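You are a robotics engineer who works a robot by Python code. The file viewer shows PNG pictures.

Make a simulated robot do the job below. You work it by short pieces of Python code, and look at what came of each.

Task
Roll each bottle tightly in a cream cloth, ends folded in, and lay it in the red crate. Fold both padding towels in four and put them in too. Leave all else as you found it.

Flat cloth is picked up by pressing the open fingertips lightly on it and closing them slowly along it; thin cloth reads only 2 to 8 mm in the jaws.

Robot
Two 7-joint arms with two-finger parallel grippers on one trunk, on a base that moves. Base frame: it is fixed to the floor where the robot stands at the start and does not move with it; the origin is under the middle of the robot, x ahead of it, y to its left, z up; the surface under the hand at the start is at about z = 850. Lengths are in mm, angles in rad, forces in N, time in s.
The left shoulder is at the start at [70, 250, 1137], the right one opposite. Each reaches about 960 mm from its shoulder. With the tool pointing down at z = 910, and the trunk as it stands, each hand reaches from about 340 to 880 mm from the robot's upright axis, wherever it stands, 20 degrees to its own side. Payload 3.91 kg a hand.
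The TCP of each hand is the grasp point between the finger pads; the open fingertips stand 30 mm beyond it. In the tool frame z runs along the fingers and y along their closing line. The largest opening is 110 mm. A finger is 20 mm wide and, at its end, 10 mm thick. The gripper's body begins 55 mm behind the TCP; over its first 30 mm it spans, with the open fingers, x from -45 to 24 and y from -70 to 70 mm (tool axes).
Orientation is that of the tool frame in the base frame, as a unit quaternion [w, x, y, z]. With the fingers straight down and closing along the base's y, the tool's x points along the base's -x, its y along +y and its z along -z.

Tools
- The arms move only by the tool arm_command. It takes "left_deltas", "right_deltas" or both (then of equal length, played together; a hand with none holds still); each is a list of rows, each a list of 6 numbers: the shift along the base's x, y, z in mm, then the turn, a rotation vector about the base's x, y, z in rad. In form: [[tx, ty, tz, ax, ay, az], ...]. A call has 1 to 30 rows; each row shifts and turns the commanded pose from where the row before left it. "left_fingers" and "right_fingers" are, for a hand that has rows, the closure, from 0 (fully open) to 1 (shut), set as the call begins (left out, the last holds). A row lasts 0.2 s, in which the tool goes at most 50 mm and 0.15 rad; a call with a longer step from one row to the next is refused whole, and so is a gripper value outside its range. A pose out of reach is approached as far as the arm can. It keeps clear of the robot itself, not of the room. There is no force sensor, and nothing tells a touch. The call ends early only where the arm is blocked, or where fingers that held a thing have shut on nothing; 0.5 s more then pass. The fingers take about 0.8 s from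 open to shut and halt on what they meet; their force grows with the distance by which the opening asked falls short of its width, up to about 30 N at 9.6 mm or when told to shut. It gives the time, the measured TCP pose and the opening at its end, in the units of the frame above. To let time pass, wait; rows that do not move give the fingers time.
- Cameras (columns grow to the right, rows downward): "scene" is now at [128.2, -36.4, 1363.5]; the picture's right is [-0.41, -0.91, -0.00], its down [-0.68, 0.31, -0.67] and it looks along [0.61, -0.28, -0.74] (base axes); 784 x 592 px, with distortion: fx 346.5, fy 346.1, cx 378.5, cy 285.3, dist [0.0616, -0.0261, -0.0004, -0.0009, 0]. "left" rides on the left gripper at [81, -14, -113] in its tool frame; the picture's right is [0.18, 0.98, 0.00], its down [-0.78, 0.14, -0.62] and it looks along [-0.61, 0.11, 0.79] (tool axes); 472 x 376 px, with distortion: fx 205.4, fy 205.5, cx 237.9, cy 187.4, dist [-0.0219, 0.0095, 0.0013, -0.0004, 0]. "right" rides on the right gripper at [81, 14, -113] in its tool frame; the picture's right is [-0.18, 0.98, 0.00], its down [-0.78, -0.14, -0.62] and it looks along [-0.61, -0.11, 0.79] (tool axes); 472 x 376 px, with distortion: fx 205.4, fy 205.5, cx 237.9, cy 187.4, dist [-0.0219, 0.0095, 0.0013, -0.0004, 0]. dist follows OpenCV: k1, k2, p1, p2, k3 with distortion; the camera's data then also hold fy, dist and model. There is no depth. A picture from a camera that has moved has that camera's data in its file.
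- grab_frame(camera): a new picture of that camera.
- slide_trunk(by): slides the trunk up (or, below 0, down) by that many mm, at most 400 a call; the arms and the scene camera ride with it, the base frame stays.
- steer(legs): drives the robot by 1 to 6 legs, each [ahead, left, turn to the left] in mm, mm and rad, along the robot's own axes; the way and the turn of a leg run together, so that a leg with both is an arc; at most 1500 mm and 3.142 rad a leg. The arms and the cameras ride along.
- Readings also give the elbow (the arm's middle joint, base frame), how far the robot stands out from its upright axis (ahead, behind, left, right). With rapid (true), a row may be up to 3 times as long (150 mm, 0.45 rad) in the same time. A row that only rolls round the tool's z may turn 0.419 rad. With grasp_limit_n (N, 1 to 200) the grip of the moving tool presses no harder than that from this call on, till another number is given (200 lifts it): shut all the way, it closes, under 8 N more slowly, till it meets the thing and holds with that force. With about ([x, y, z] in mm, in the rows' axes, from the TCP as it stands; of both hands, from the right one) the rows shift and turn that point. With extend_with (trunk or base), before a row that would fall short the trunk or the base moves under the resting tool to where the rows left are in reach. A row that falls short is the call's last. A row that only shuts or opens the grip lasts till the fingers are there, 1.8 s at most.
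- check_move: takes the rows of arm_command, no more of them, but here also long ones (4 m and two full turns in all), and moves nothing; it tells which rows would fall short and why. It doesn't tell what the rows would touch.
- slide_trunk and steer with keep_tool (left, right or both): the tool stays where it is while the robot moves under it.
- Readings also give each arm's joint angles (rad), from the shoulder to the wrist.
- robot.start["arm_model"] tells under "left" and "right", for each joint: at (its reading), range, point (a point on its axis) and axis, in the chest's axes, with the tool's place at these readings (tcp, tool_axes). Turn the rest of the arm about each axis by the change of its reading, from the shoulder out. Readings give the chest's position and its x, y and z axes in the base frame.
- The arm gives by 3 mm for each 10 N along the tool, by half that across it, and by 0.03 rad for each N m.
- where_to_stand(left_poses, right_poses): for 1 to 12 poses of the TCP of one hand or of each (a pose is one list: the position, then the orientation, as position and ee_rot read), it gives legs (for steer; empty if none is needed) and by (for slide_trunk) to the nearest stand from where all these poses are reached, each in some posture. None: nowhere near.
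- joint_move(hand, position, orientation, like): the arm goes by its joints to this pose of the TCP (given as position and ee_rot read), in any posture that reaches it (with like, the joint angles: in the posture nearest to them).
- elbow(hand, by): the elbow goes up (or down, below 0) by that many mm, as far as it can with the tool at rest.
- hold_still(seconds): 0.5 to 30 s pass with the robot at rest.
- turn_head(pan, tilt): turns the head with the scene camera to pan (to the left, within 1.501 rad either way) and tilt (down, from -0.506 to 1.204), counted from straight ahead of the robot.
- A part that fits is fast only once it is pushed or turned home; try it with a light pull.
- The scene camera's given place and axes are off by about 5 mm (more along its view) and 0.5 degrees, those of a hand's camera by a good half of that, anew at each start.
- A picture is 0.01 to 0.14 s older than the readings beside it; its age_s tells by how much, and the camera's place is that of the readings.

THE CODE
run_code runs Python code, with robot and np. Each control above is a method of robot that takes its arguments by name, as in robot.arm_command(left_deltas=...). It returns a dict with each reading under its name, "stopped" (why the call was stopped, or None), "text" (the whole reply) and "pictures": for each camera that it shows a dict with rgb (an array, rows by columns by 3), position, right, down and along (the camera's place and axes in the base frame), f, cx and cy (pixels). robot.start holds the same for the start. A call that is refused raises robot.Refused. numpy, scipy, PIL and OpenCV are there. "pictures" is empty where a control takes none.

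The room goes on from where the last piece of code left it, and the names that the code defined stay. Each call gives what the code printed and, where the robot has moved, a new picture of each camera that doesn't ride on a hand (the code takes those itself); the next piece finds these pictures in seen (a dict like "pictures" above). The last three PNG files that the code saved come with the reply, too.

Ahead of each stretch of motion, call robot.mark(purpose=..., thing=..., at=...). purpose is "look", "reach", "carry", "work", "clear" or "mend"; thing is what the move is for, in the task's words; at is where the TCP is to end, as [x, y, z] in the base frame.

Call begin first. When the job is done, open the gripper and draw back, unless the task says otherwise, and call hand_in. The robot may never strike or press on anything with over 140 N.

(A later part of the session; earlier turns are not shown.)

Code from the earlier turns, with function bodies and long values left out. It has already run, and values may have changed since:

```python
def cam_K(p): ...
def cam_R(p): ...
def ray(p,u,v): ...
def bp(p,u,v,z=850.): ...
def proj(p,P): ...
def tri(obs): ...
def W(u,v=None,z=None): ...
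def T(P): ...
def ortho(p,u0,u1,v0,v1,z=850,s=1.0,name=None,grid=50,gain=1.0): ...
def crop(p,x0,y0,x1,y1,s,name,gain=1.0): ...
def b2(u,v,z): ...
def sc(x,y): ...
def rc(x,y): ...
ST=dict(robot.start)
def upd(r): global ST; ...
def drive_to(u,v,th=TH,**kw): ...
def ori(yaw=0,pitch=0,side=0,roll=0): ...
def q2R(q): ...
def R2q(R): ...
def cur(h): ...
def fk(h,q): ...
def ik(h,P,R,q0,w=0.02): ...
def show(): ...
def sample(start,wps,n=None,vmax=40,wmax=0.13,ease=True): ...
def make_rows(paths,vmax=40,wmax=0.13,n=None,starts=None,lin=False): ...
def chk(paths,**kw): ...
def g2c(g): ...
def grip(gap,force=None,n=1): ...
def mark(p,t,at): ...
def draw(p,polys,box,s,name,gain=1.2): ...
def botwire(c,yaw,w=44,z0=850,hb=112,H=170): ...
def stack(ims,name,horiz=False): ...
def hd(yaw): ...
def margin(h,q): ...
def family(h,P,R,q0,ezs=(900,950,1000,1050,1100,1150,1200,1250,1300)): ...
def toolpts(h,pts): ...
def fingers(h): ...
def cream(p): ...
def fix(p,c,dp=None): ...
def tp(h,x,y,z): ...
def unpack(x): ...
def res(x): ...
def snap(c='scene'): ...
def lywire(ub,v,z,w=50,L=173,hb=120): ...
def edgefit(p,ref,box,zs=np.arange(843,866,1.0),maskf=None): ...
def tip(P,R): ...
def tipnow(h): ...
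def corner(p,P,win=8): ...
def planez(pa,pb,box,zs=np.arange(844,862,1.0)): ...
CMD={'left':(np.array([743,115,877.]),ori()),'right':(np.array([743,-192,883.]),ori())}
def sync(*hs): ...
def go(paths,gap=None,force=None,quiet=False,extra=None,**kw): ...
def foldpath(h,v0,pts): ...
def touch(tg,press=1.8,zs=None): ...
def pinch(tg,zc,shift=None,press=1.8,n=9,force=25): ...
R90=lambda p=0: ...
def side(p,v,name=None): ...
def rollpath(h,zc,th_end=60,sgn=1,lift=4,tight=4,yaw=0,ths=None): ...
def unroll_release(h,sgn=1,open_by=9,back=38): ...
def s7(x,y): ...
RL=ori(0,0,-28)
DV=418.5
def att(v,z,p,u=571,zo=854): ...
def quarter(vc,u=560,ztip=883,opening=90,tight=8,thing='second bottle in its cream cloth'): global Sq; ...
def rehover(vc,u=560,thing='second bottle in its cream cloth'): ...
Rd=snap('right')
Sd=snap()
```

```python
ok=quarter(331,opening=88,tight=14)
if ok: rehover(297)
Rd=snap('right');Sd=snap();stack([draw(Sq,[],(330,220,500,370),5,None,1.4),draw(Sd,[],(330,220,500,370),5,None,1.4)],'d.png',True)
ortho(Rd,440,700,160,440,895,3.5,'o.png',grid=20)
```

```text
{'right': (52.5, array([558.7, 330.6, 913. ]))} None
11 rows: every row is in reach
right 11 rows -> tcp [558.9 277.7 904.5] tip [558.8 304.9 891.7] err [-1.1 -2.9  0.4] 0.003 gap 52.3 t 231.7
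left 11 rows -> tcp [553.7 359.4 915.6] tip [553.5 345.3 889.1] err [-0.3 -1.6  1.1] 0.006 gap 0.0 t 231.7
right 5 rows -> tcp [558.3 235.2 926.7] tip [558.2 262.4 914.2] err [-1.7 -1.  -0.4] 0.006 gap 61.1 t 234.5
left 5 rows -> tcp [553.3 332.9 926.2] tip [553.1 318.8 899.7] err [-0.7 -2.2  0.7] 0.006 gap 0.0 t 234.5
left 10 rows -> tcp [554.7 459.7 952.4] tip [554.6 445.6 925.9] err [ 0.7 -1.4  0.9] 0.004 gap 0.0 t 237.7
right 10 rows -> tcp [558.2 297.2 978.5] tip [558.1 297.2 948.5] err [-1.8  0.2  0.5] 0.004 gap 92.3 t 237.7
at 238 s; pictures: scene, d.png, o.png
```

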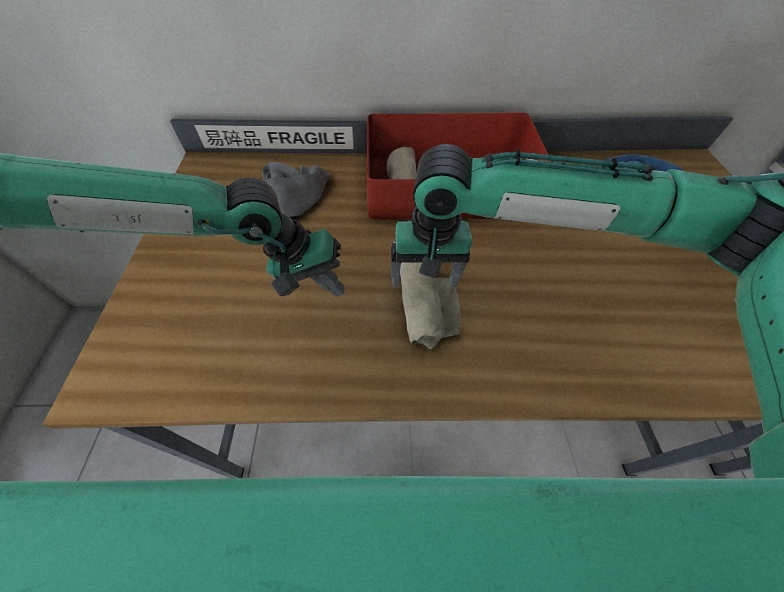

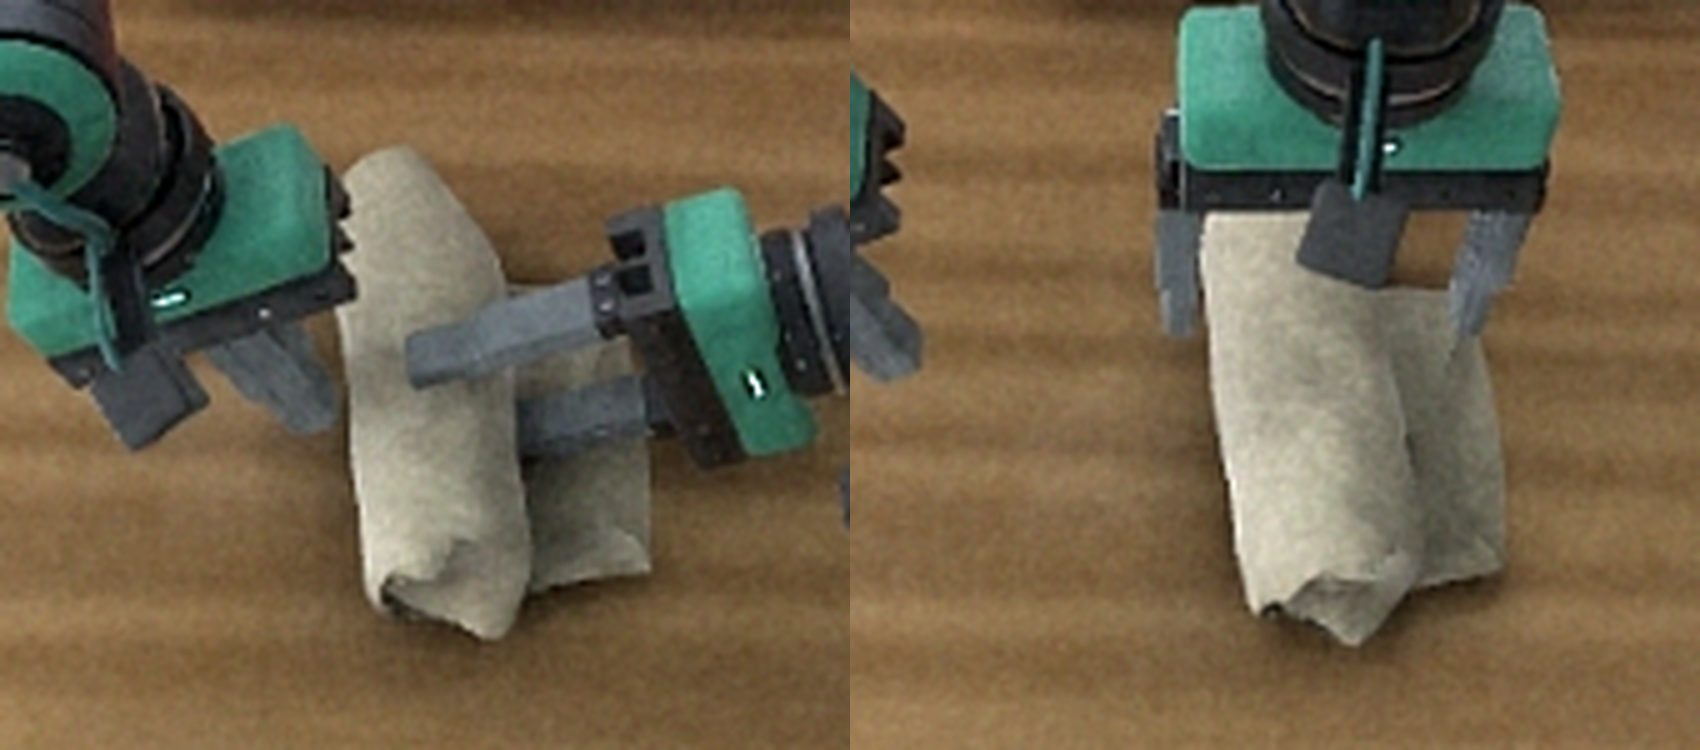

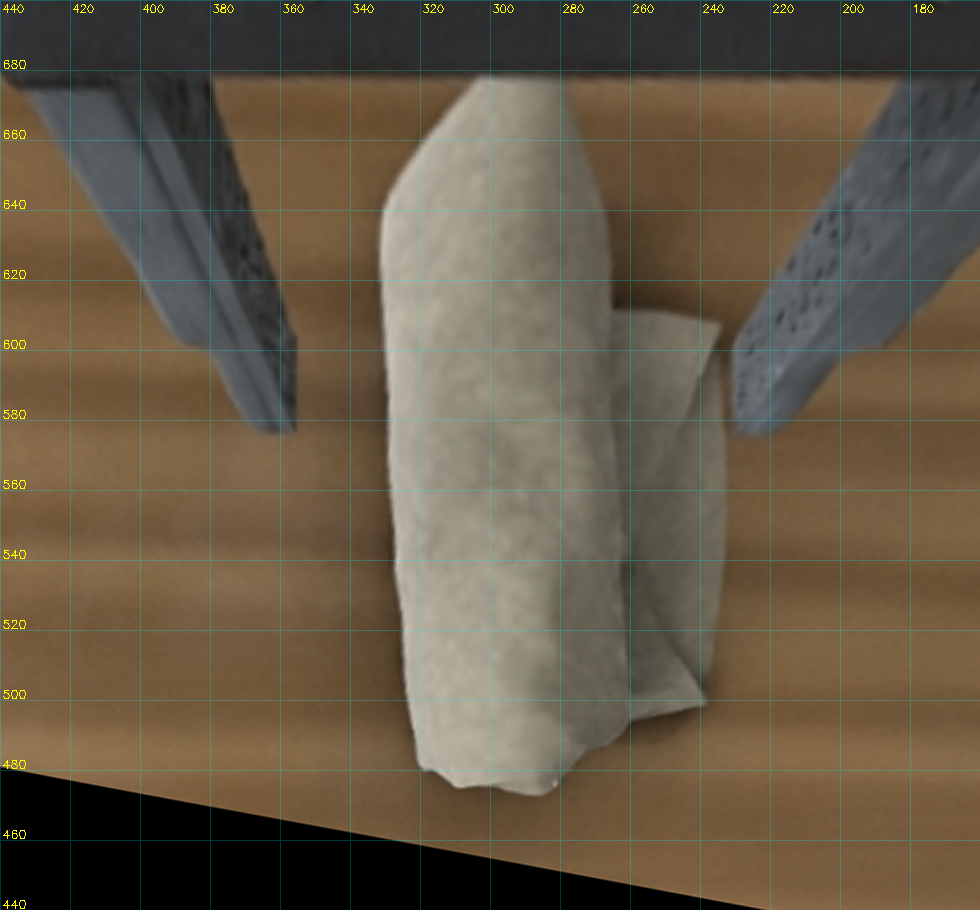

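```python
ok=quarter(296,opening=88,tight=8)
if ok:
    vc=296
    go({'left':[tip([554,vc-29,902],RL)],'right':[tip([560,vc-88,935],ori(0,0,55))]},vmax=8,wmax=0.1,quiet=True)
    mark('reach','second rolled bottle',[560,252,893])
    go({'left':[tip([554,vc-26,918],RL),tip([556,vc-30,948],ori(0,0,-16)),tip([558,vc-42,950],ori())],
        'right':[tip([560,vc-130,960],ori(0,0,45)),tip([565,vc-240,1000],ori(0,0,20)),tip([570,vc-330,1020],ori())]},vmax=35)
Ld=snap('left');Sd=snap();stack([draw(Sq,[],(350,220,520,370),5,None,1.4),draw(Sd,[],(350,220,520,370),5,None,1.4)],'d.png',True)
ortho(Ld,440,700,120,400,890,3.5,'o.png',grid=20)
```

```text
{'right': (53.0, array([558.3, 296.2, 913.2]))} None
11 rows: every row is in reach
right 11 rows -> tcp [558.4 239.2 903.8] tip [558.5 266.4 891.1] err [-1.6  0.1 -0.3] 0.004 gap 53.0 t 244.5
left 11 rows -> tcp [554.1 318.7 915.8] tip [553.9 304.6 889.3] err [ 0.1 -1.4  1.3] 0.006 gap 0.0 t 244.5
right 5 rows -> tcp [557.9 194.3 926.9] tip [557.9 221.5 914.3] err [-2.1 -0.3 -0.2] 0.005 gap 62.1 t 246.8
left 5 rows -> tcp [553.6 292.6 926.9] tip [553.5 278.5 900.4] err [-0.4 -1.5  1.4] 0.006 gap 0.0 t 246.8
left 8 rows -> tcp [557.4 253.  981. ] tip [557.4 253.  951. ] err [-0.6 -1.   1. ] 0.003 gap 0.0 t 250.2
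right 8 rows -> tcp [ 568.2  -34.5 1050.6] tip [ 568.4  -34.5 1020.6] err [-1.8 -0.5  0.6] 0.007 gap 62.1 t 250.2
at 250 s; pictures: scene, d.png, o.png
```

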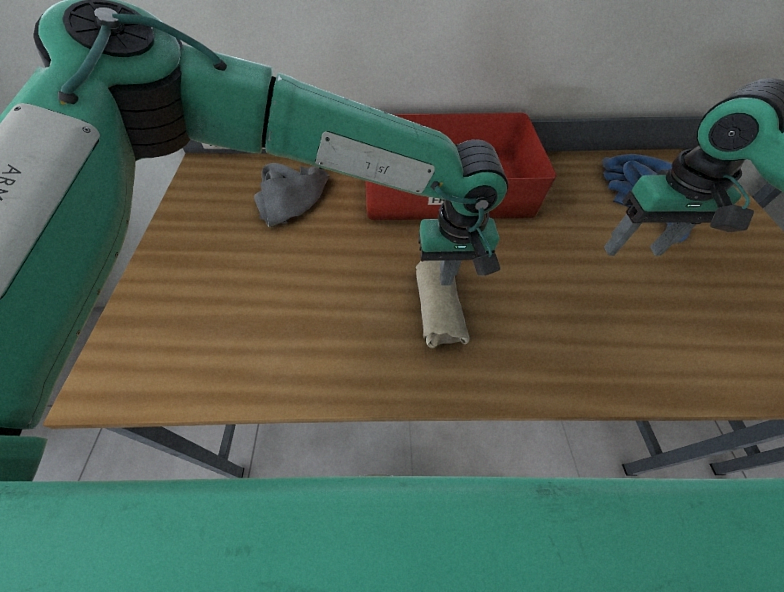

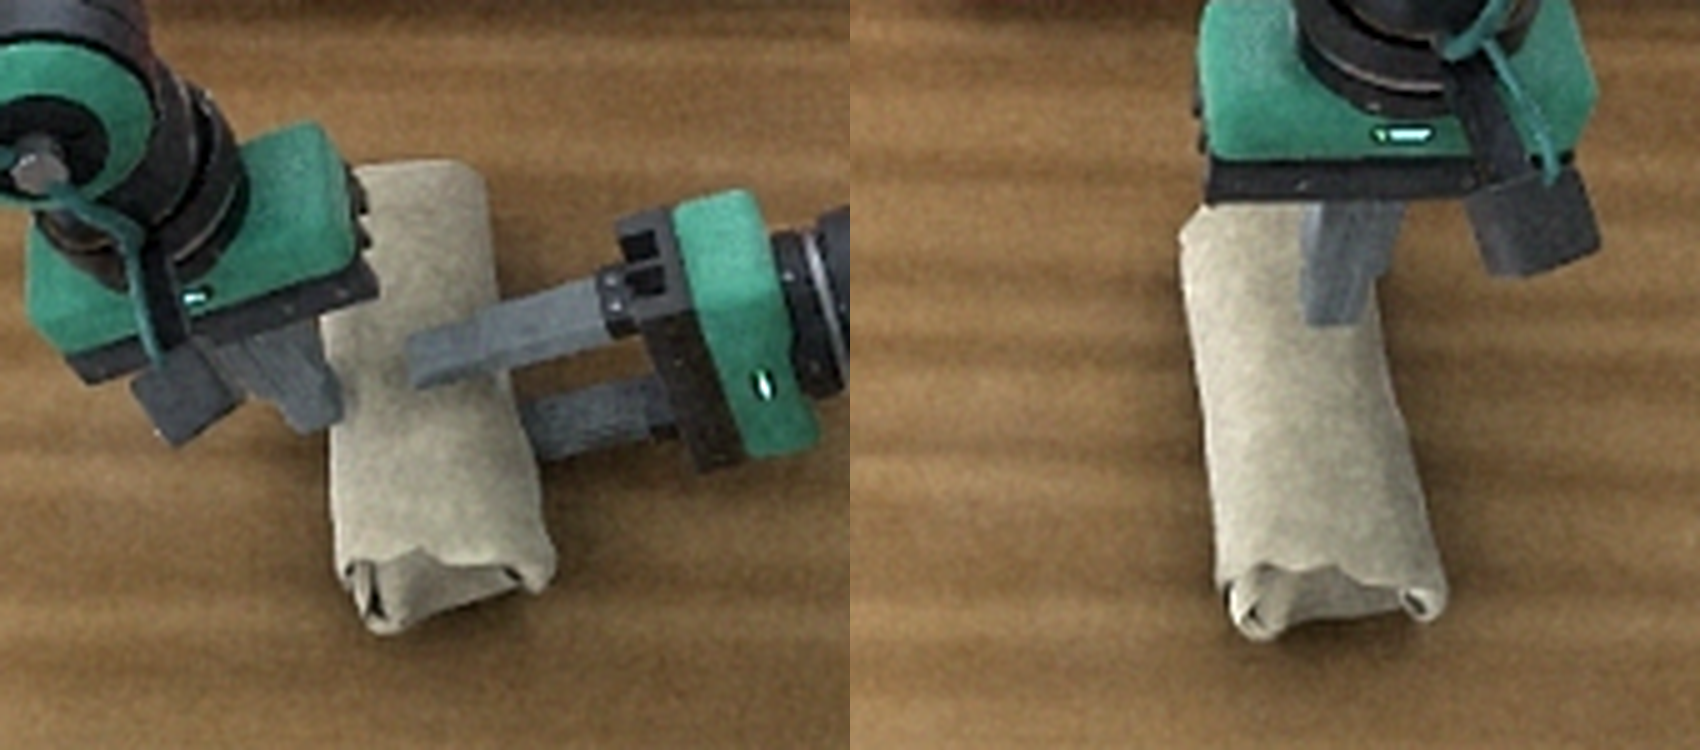

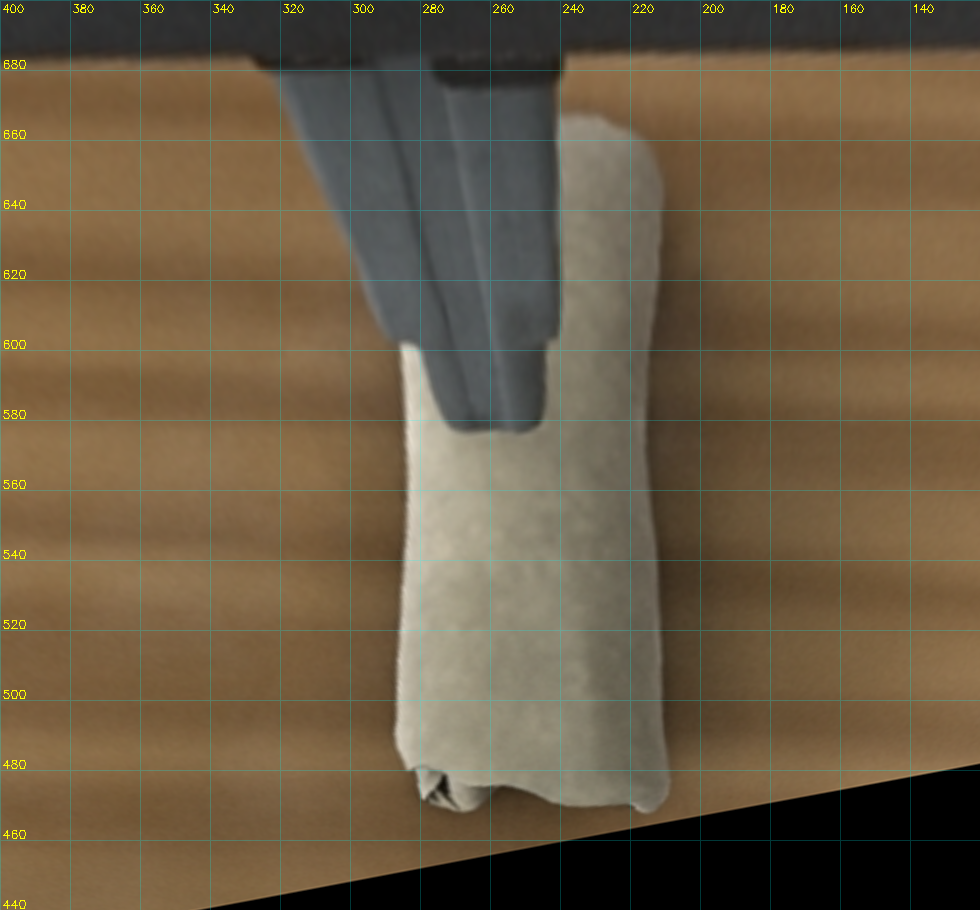

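```python
go({'left':[tip([559,250,935],ori())]},gap={'left':97},n=3,quiet=True)
go({'left':[tip([560,250,863],ori())]},vmax=25)
grip({'left':0},force=20)
if 48<ST['left_finger_gap']<62:
    mark('carry','second rolled bottle',[937,218,901])
    go({'left':[tip([560,250,905],ori()),tip([590,290,990],ori()),tip([690,400,1050],ori()),tip([760,450,1050],ori())]},vmax=35)
    drive_to(150,85);sync();show()
Ld=snap('left');crop(Ld,0,0,472,376,2.5,'c.png',1.2)
```

```text
left 3 rows -> tcp [559.6 248.5 893.5] tip [559.6 248.6 863.5] err [-0.4 -1.5  0.5] 0.004 gap 97.0 t 252.5
{'left': (54.1, array([559.6, 248. , 893.9]))} None
left 12 rows -> tcp [ 759.4  447.8 1081.2] tip [ 759.4  447.9 1051.2] err [-0.6 -2.2  1.2] 0.004 gap 53.8 t 257.7
base [152.5  98. ] 0.0 None
left [ 852.8  166.1 1081.3] z-axis [-0. -0. -1.] y-axis [-0.01  1.   -0.  ] gap 53.8 q [ 1.82  0.28 -1.87  1.23 -1.27  1.43 -2.24] elb [ 600.  441. 1318.]
right [ 667.1 -318.4 1050.1] z-axis [ 0. -0. -1.] y-axis [-0.01  1.   -0.  ] gap 62.1 q [ 1.31  1.26 -1.23  1.94  1.52 -1.69  0.66] elb [ 360. -528. 1200.]
at 270 s; pictures: scene, c.png
```

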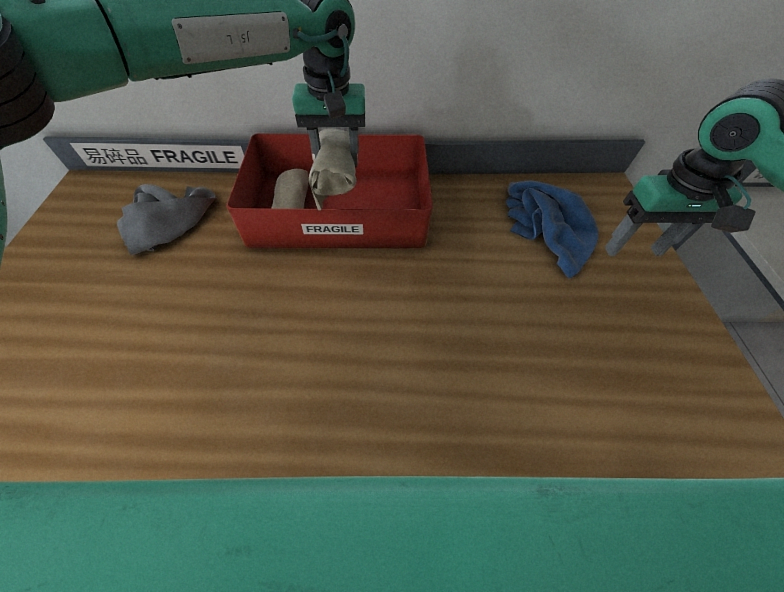

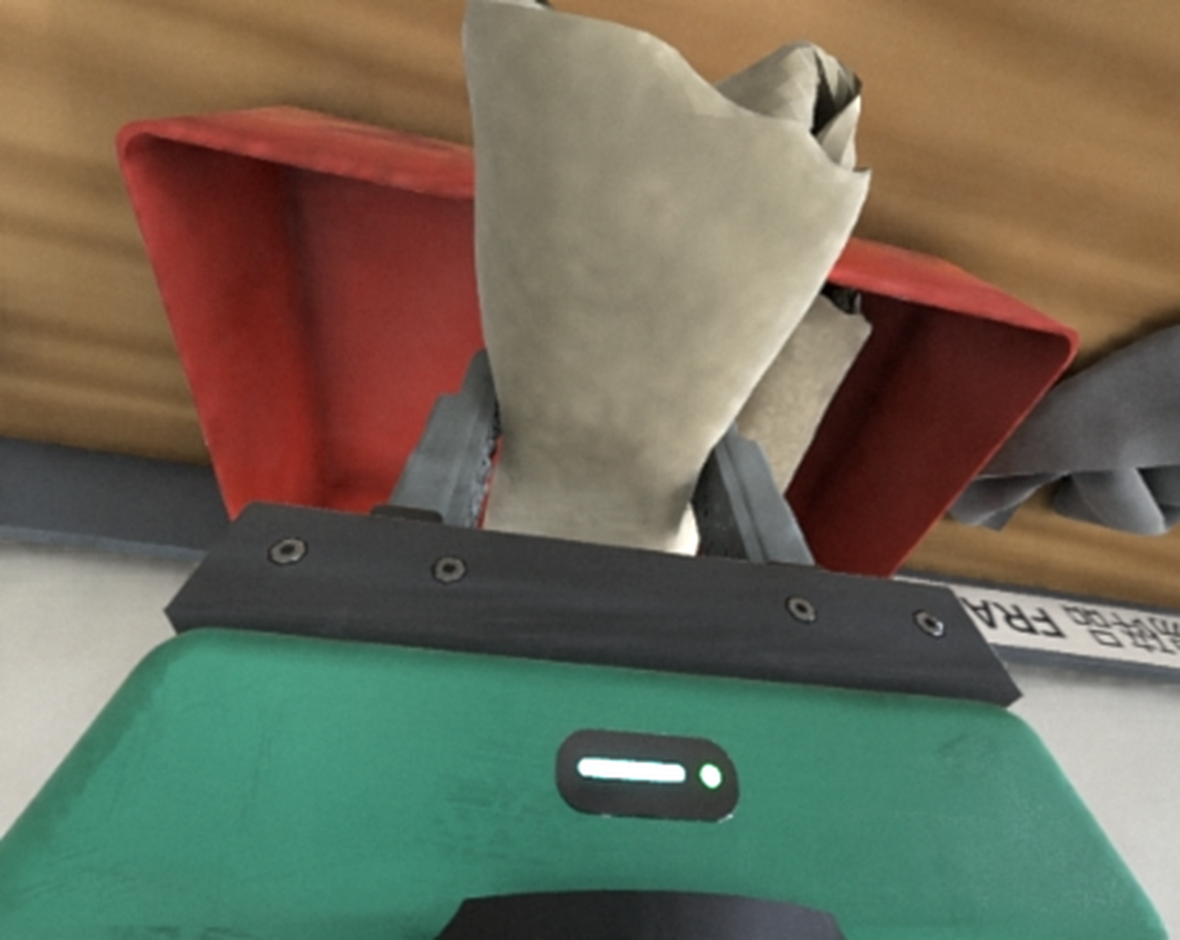

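```python
pth={'left':[tip([925,160,1040],ori()),tip([936,159,980],ori()),tip([937,162,917],ori()),tip([937,188,891],ori()),tip([937,212,876],ori()),tip([937,219,869],ori())]}
r=chk(pth,vmax=20)
if 'every row' in r['text']:
    go(pth,vmax=20);show()
Ld=snap('left');crop(Ld,0,0,472,376,2.5,'c.png',1.3);Sd=snap();crop(Sd,200,80,500,300,4.5,'d.png',1.4)
```

```text
14 rows: every row is in reach
left 14 rows -> tcp [937.  217.8 901.7] tip [937.1 217.5 871.7] err [-0.  -1.2  2.7] 0.011 gap 54.1 t 272.9
left [937.  217.8 901.7] z-axis [ 0.   -0.01 -1.  ] y-axis [-0.    1.   -0.01] gap 54.1 q [ 1.49  0.16 -1.9   0.72 -1.36  1.28 -2.59] elb [ 618.  390. 1193.]
right [ 665.9 -319.  1050.5] z-axis [ 0.  0. -1.] y-axis [-0.01  1.    0.  ] gap 62.1 q [ 1.31  1.26 -1.23  1.94  1.52 -1.69  0.66] elb [ 360. -528. 1200.]
at 273 s; pictures: scene, c.png, d.png
```

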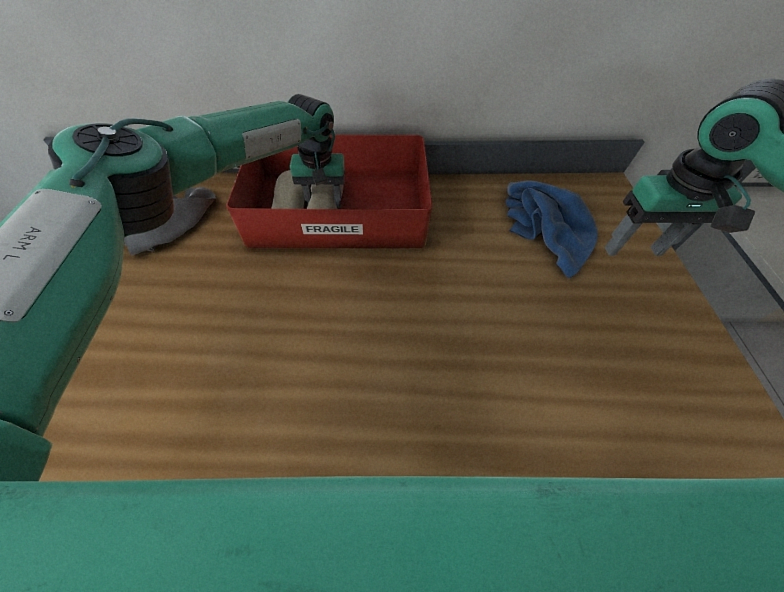

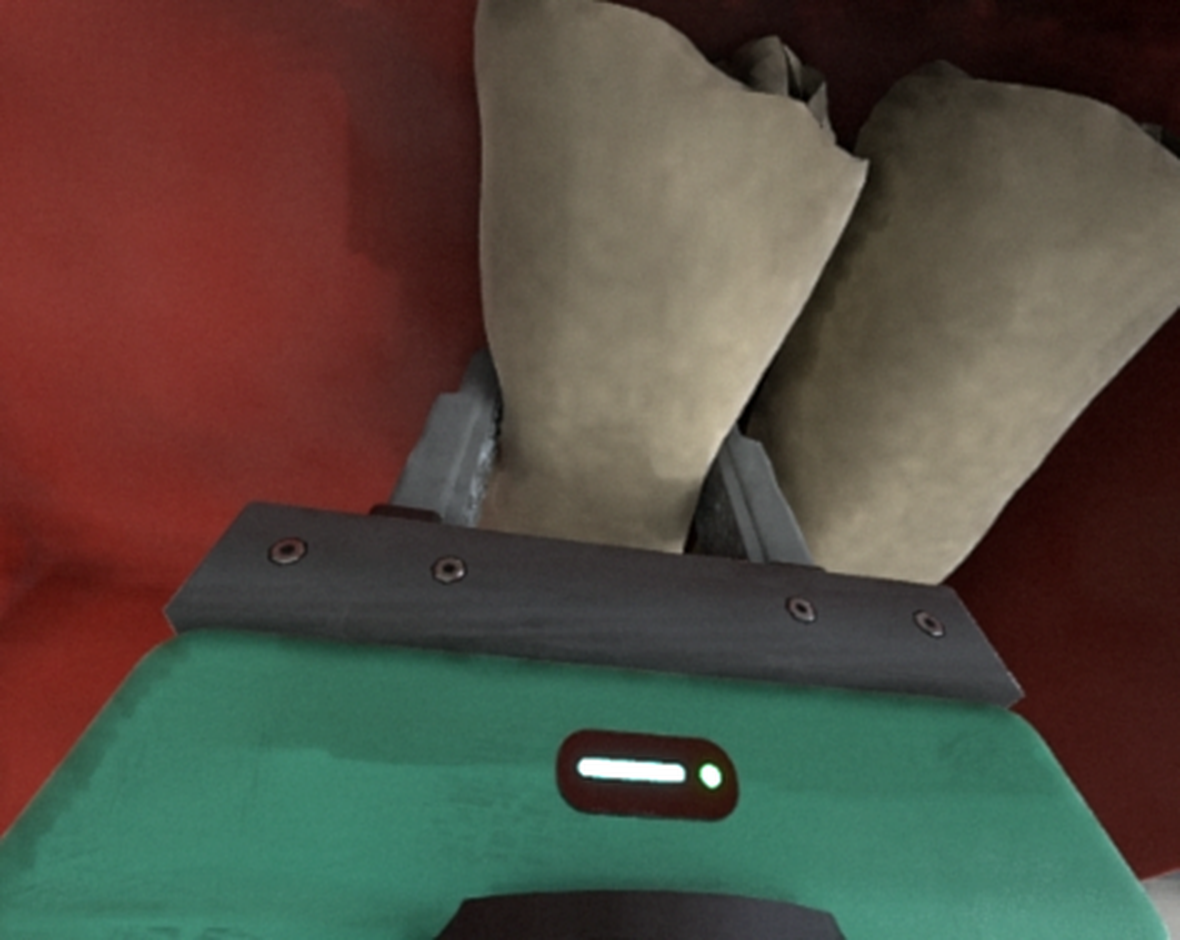

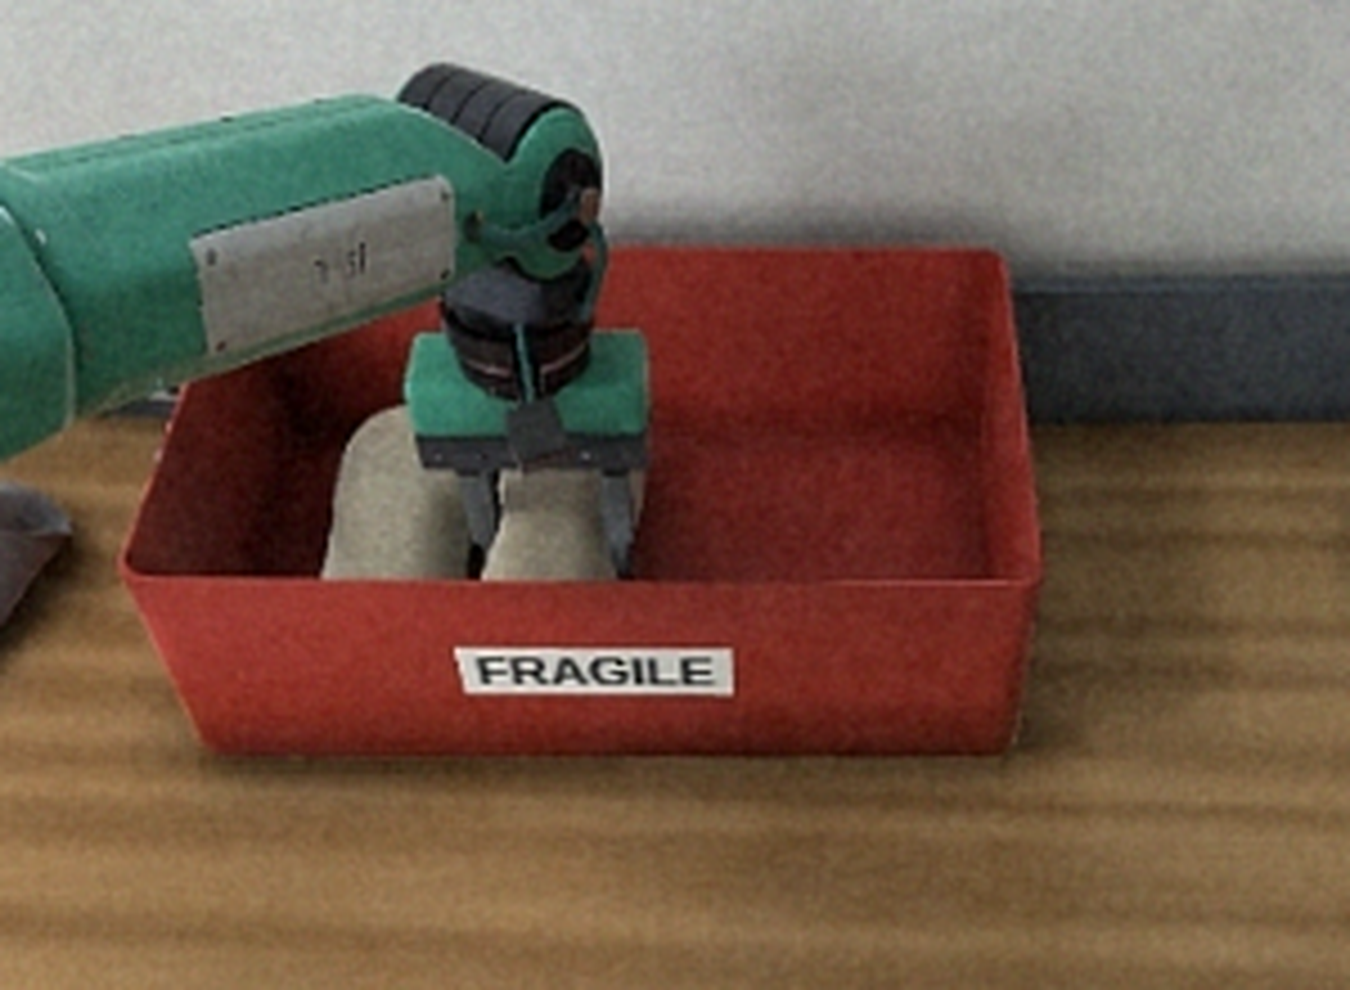

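```python
mark('clear','second rolled bottle',[900,225,1065])
go({'left':[tip([937,219,872],ori())]},gap={'left':70},force=200,n=2,quiet=True)
go({'left':[tip([937,218,960],ori()),tip([905,225,1035],ori())]},vmax=30)
Ld=snap('left');crop(Ld,0,0,472,300,2.5,'c.png',1.4);Sd=snap();SB=Sd;RB=snap('right')
crop(Sd,490,165,620,290,9,'d.png',1.6)
crop(RB,130,60,360,240,5,'e.png',1.4)
```

```text
left 6 rows -> tcp [ 904.6  225.5 1065.7] tip [ 904.7  225.6 1035.7] err [-0.4  0.5  0.7] 0.006 gap 70.2 t 275.4
at 275 s; pictures: scene, c.png, d.png, e.png
```

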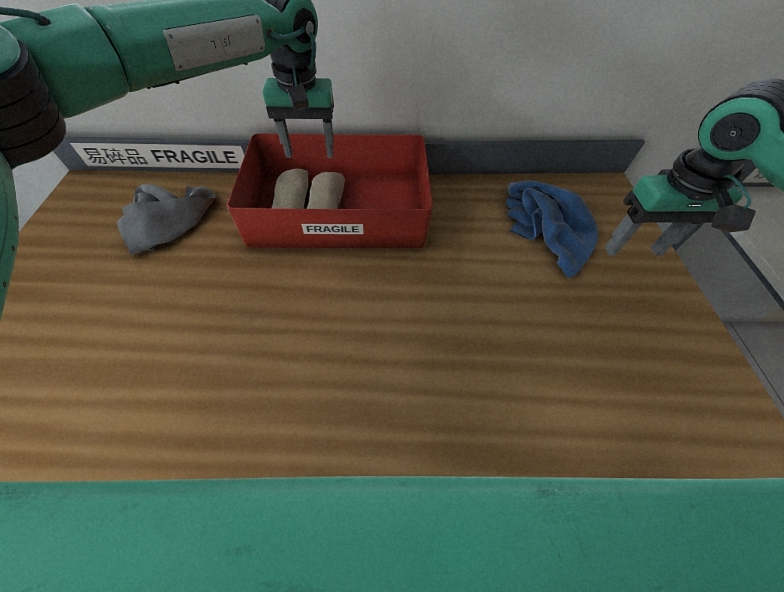

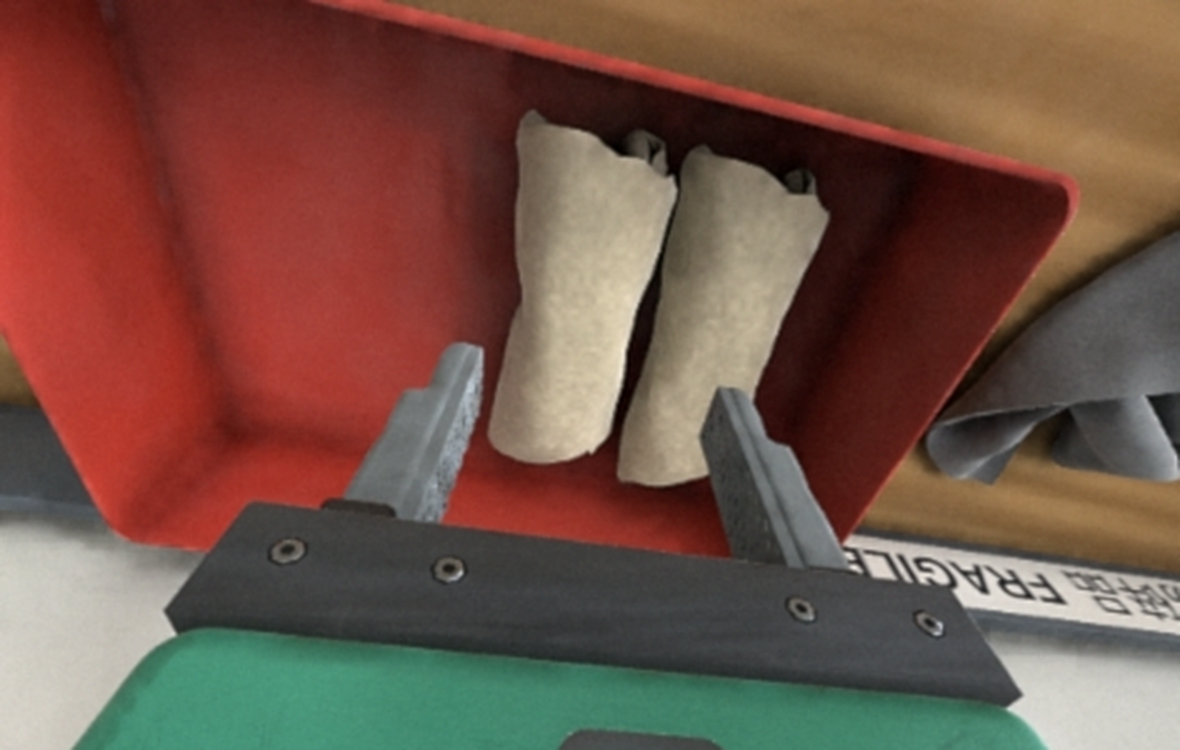

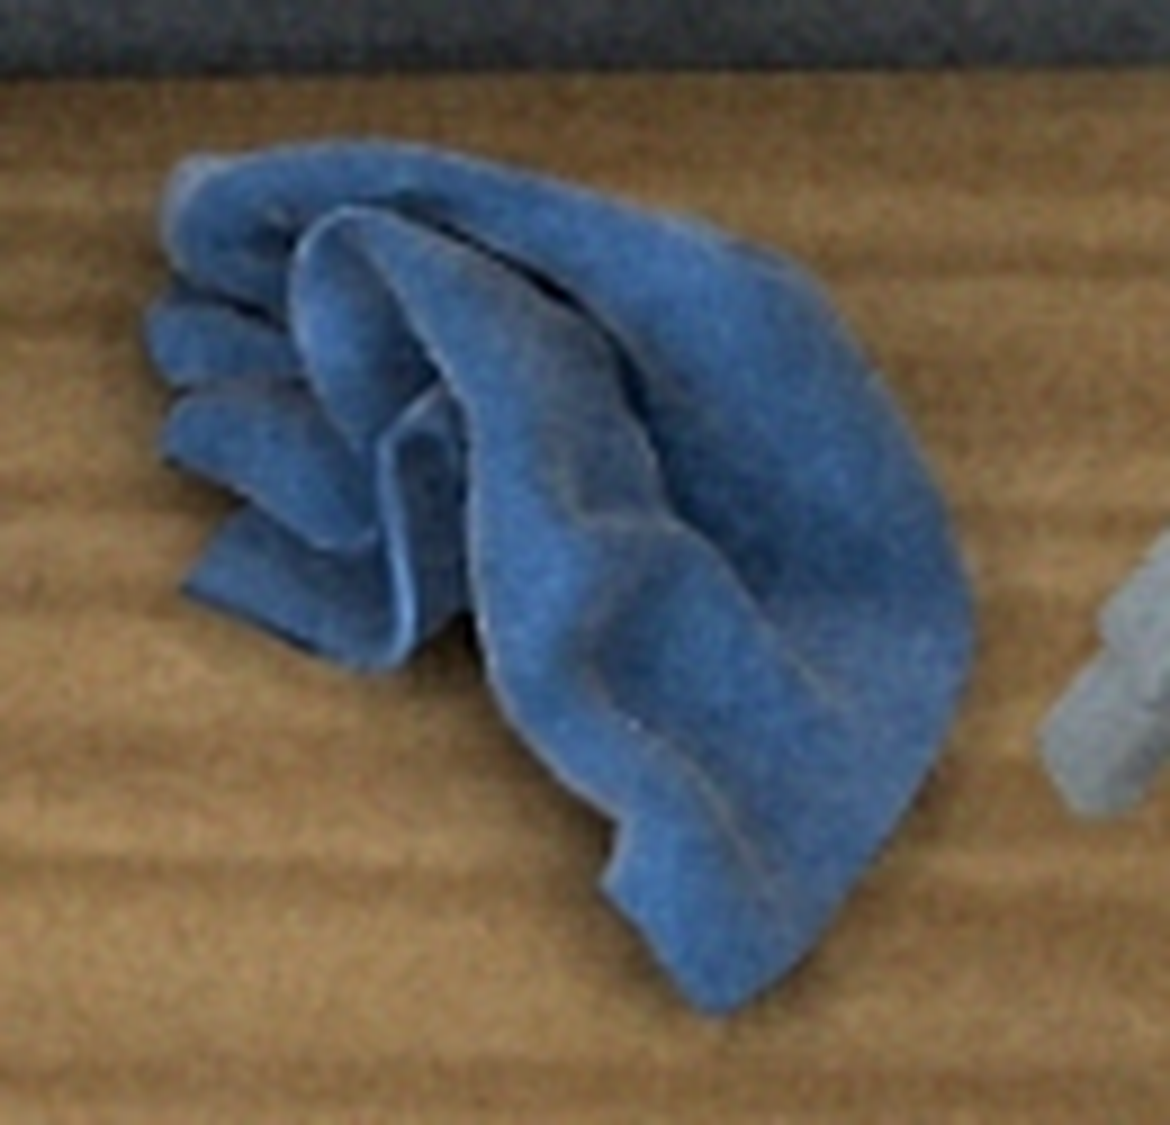

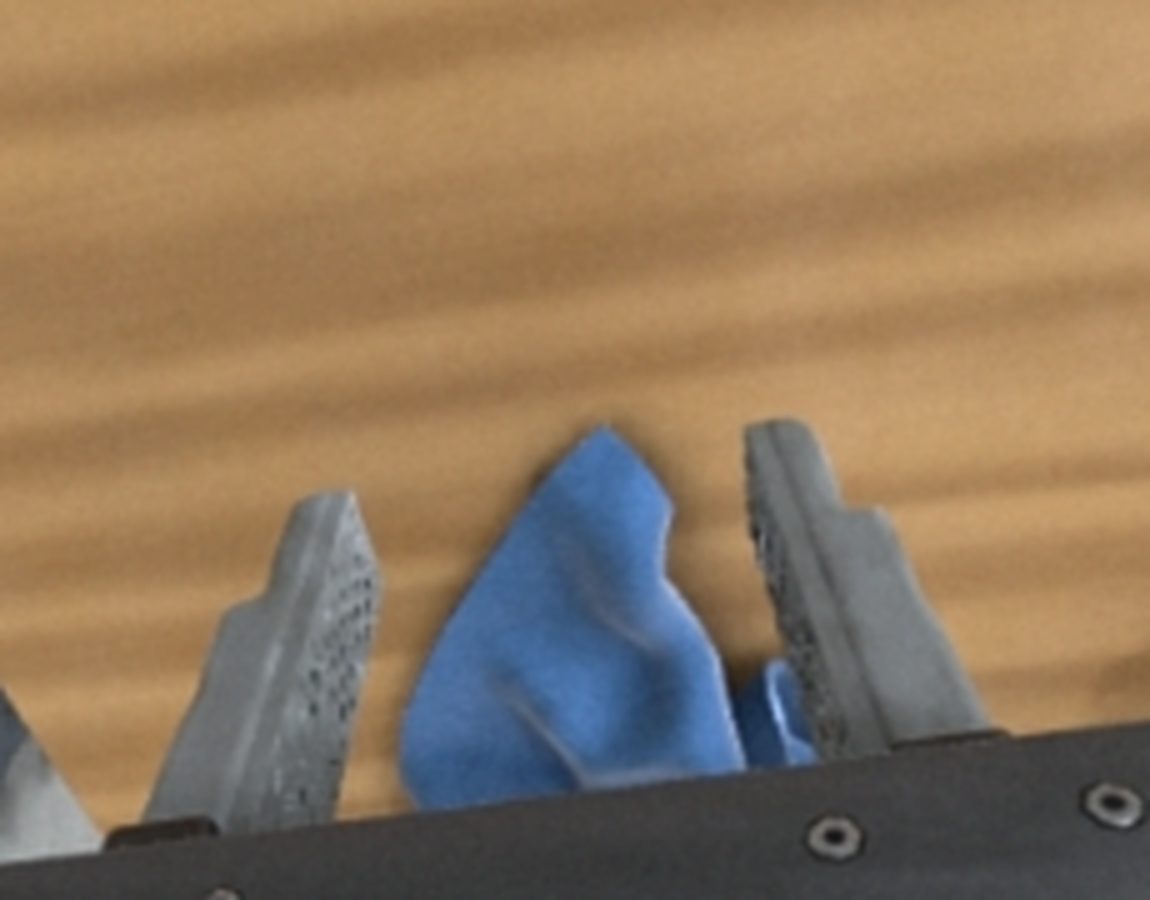

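```python
show()
S0=snap('scene')
from PIL import Image
Image.fromarray(S0['rgb']).save('s0.png')
```

```text
left [ 904.6  225.5 1065.7] z-axis [ 0.  0. -1.] y-axis [-0.  1.  0.] gap 70.2 q [ 1.76  0.3  -1.87  1.04 -1.3   1.45 -2.44] elb [ 603.  447. 1296.]
right [ 666.7 -318.2 1050.3] z-axis [ 0. -0. -1.] y-axis [-0.01  1.   -0.  ] gap 62.1 q [ 1.31  1.26 -1.23  1.94  1.53 -1.69  0.66] elb [ 360. -528. 1200.]
at 275 s; pictures: s0.png
```

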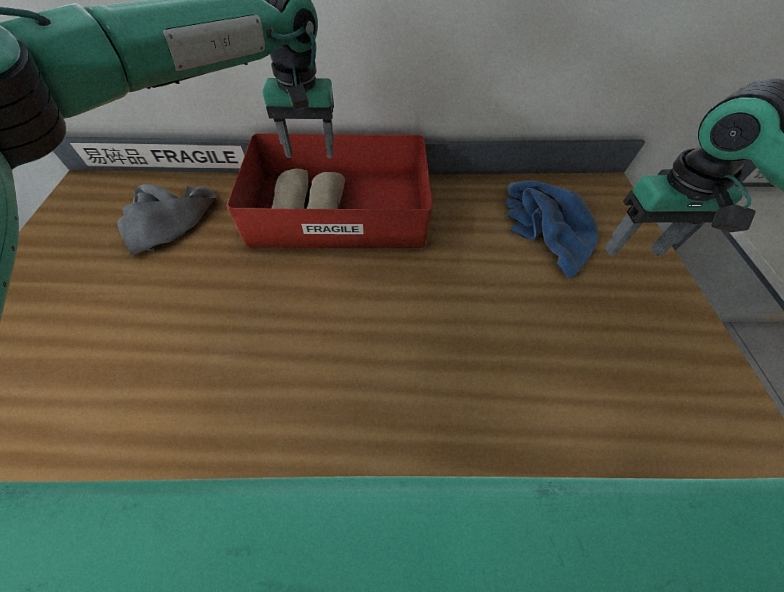

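```python
R0=snap('right'); L0=snap('left')
crop(S0,490,165,620,290,7,'a.png',1.6)
crop(R0,0,0,472,376,2,'b.png',1.3)
crop(S0,105,170,235,270,7,'c.png',1.6)
print(ST.keys())
```

```text
dict_keys(['stopped', 'text', 'time_s', 'left_position', 'left_ee_rot', 'left_finger_gap', 'left_joint angles', 'left_elbow', 'right_position', 'right_ee_rot', 'right_finger_gap', 'right_joint angles', 'right_elbow', 'trunk travel left (down, up)', 'robot x, y, heading', 'stands out', 'chest position', 'chest axes', 'head pan, tilt', 'pictures', 'arm_model', "left joints allow a turn about the tool's z of", "right joints allow a turn about the tool's z of", 'left hand out of reach, approached as far as the arm can', 'stopped in row 11 (right hand)'])
at 275 s; pictures: a.png, b.png, c.png
```

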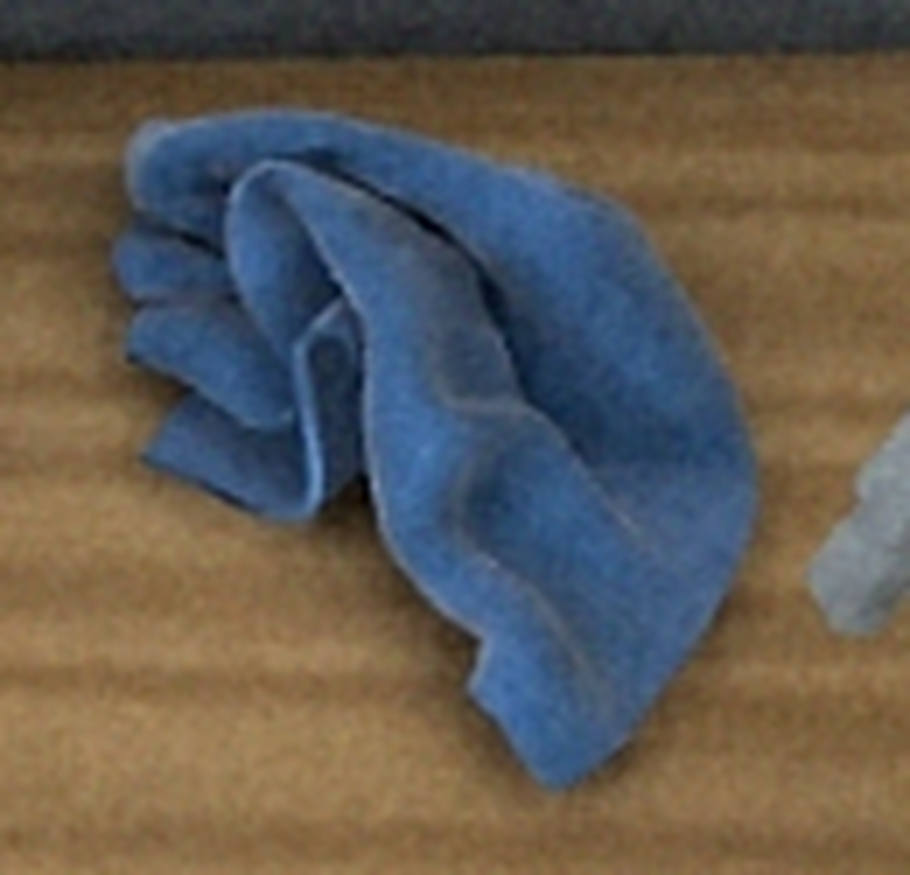

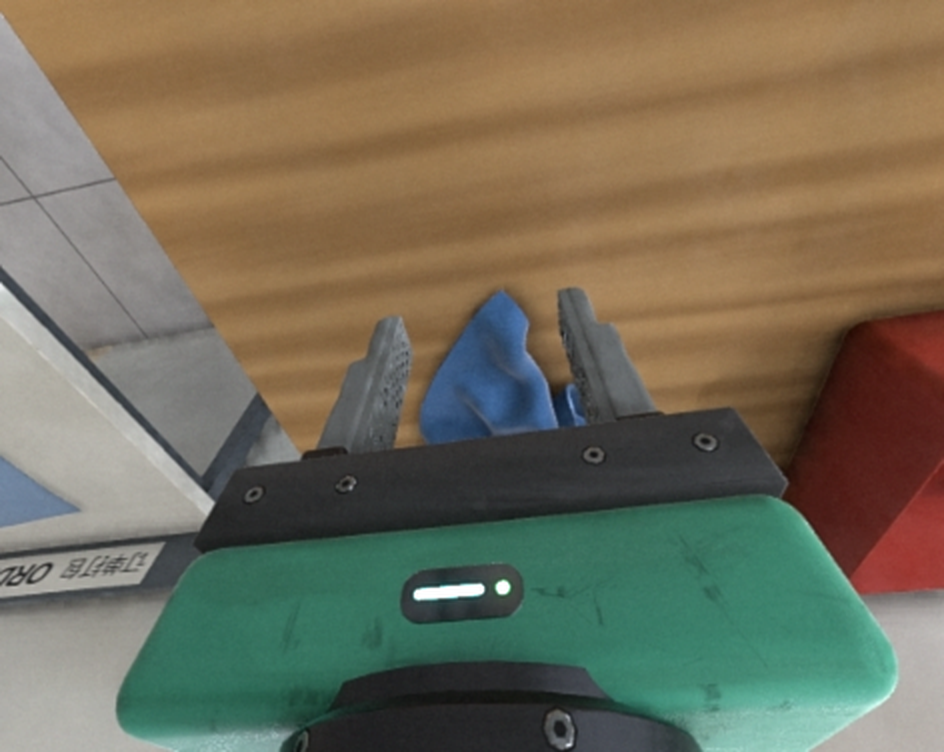

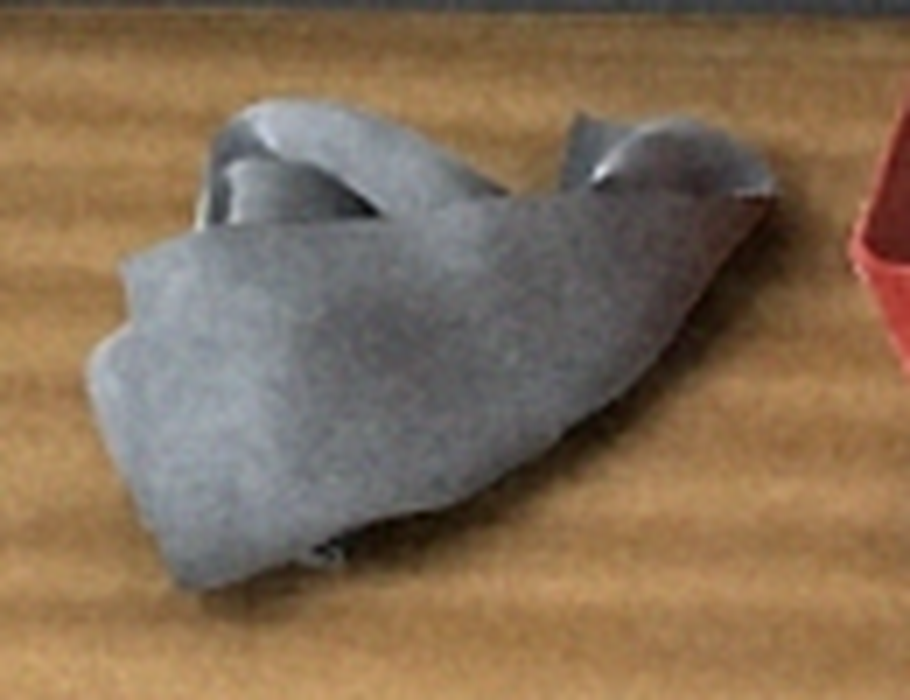

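```python
def sp(x,y): return (490+x/7-0.5,165+y/7-0.5)
A_s=sp(555,787);B_s=sp(143,458)
print('A',T(bp(S0,*A_s,853)),'B',T(bp(S0,*B_s,853)))
X,e=tri([(S0,*A_s),(R0,501/2-0.5,291/2-0.5)]);print(T(X),e)
im1=ortho(S0,700,1100,-480,-160,855,2.4,None,gain=1.6); im2=ortho(R0,700,1100,-480,-160,855,2.4,None,gain=1.2)
stack([Image.fromarray(im1),Image.fromarray(im2)],'a.png',True)
crop(RB,0,0,472,376,2,'b.png',1.3)
print(T(RB['position']),T(SB['position']),T(S0['position']))
print(ST['text'])
```

```text
A [ 736.17889392 -313.18353631  853.        ] B [ 875.84471678 -220.97294136  853.        ]
[ 735.17503919 -311.65313689  855.19335087] [0.5619721669653408, 0.5619721669654419]
[ 582.52666281 -303.60011222 1162.57070875] [ 288.06647371   93.94700832 1446.35341026] [ 288.06647371   93.94700832 1446.35341026]
time_s: 275.4
left_position: [921.4, -141.8, 1065.7]
left_ee_rot: [0.002, 0.195, 0.981, 0.001]
left_finger_gap: 70.2
left_joint angles: [1.758, 0.298, -1.871, 1.037, -1.297, 1.45, -2.443]
left_elbow: [729.0, 178.9, 1296.0]
right_position: [491.8, -551.2, 1050.3]
right_ee_rot: [0.002, 0.194, 0.981, -0.001]
right_finger_gap: 62.1
right_joint angles: [1.312, 1.258, -1.227, 1.939, 1.527, -1.686, 0.658]
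right_elbow: [128.1, -626.2, 1200.0]
left joints allow a turn about the tool's z of: [0.524, -5.585]
trunk travel left (down, up): [-665.0, 275.0]
robot x, y, heading: [178.5, 31.4, -0.397]
stands out: [810.0, 290.0, 430.0, 700.0]
chest position: [180.9, 27.7, 1228.9]
chest axes: [[0.9225, -0.3859, -0.0039], [0.3859, 0.9225, 0.0012], [0.0031, -0.0026, 1.0]]
head pan, tilt: [-0.002, 0.948]
at 275 s; pictures: a.png, b.png
```

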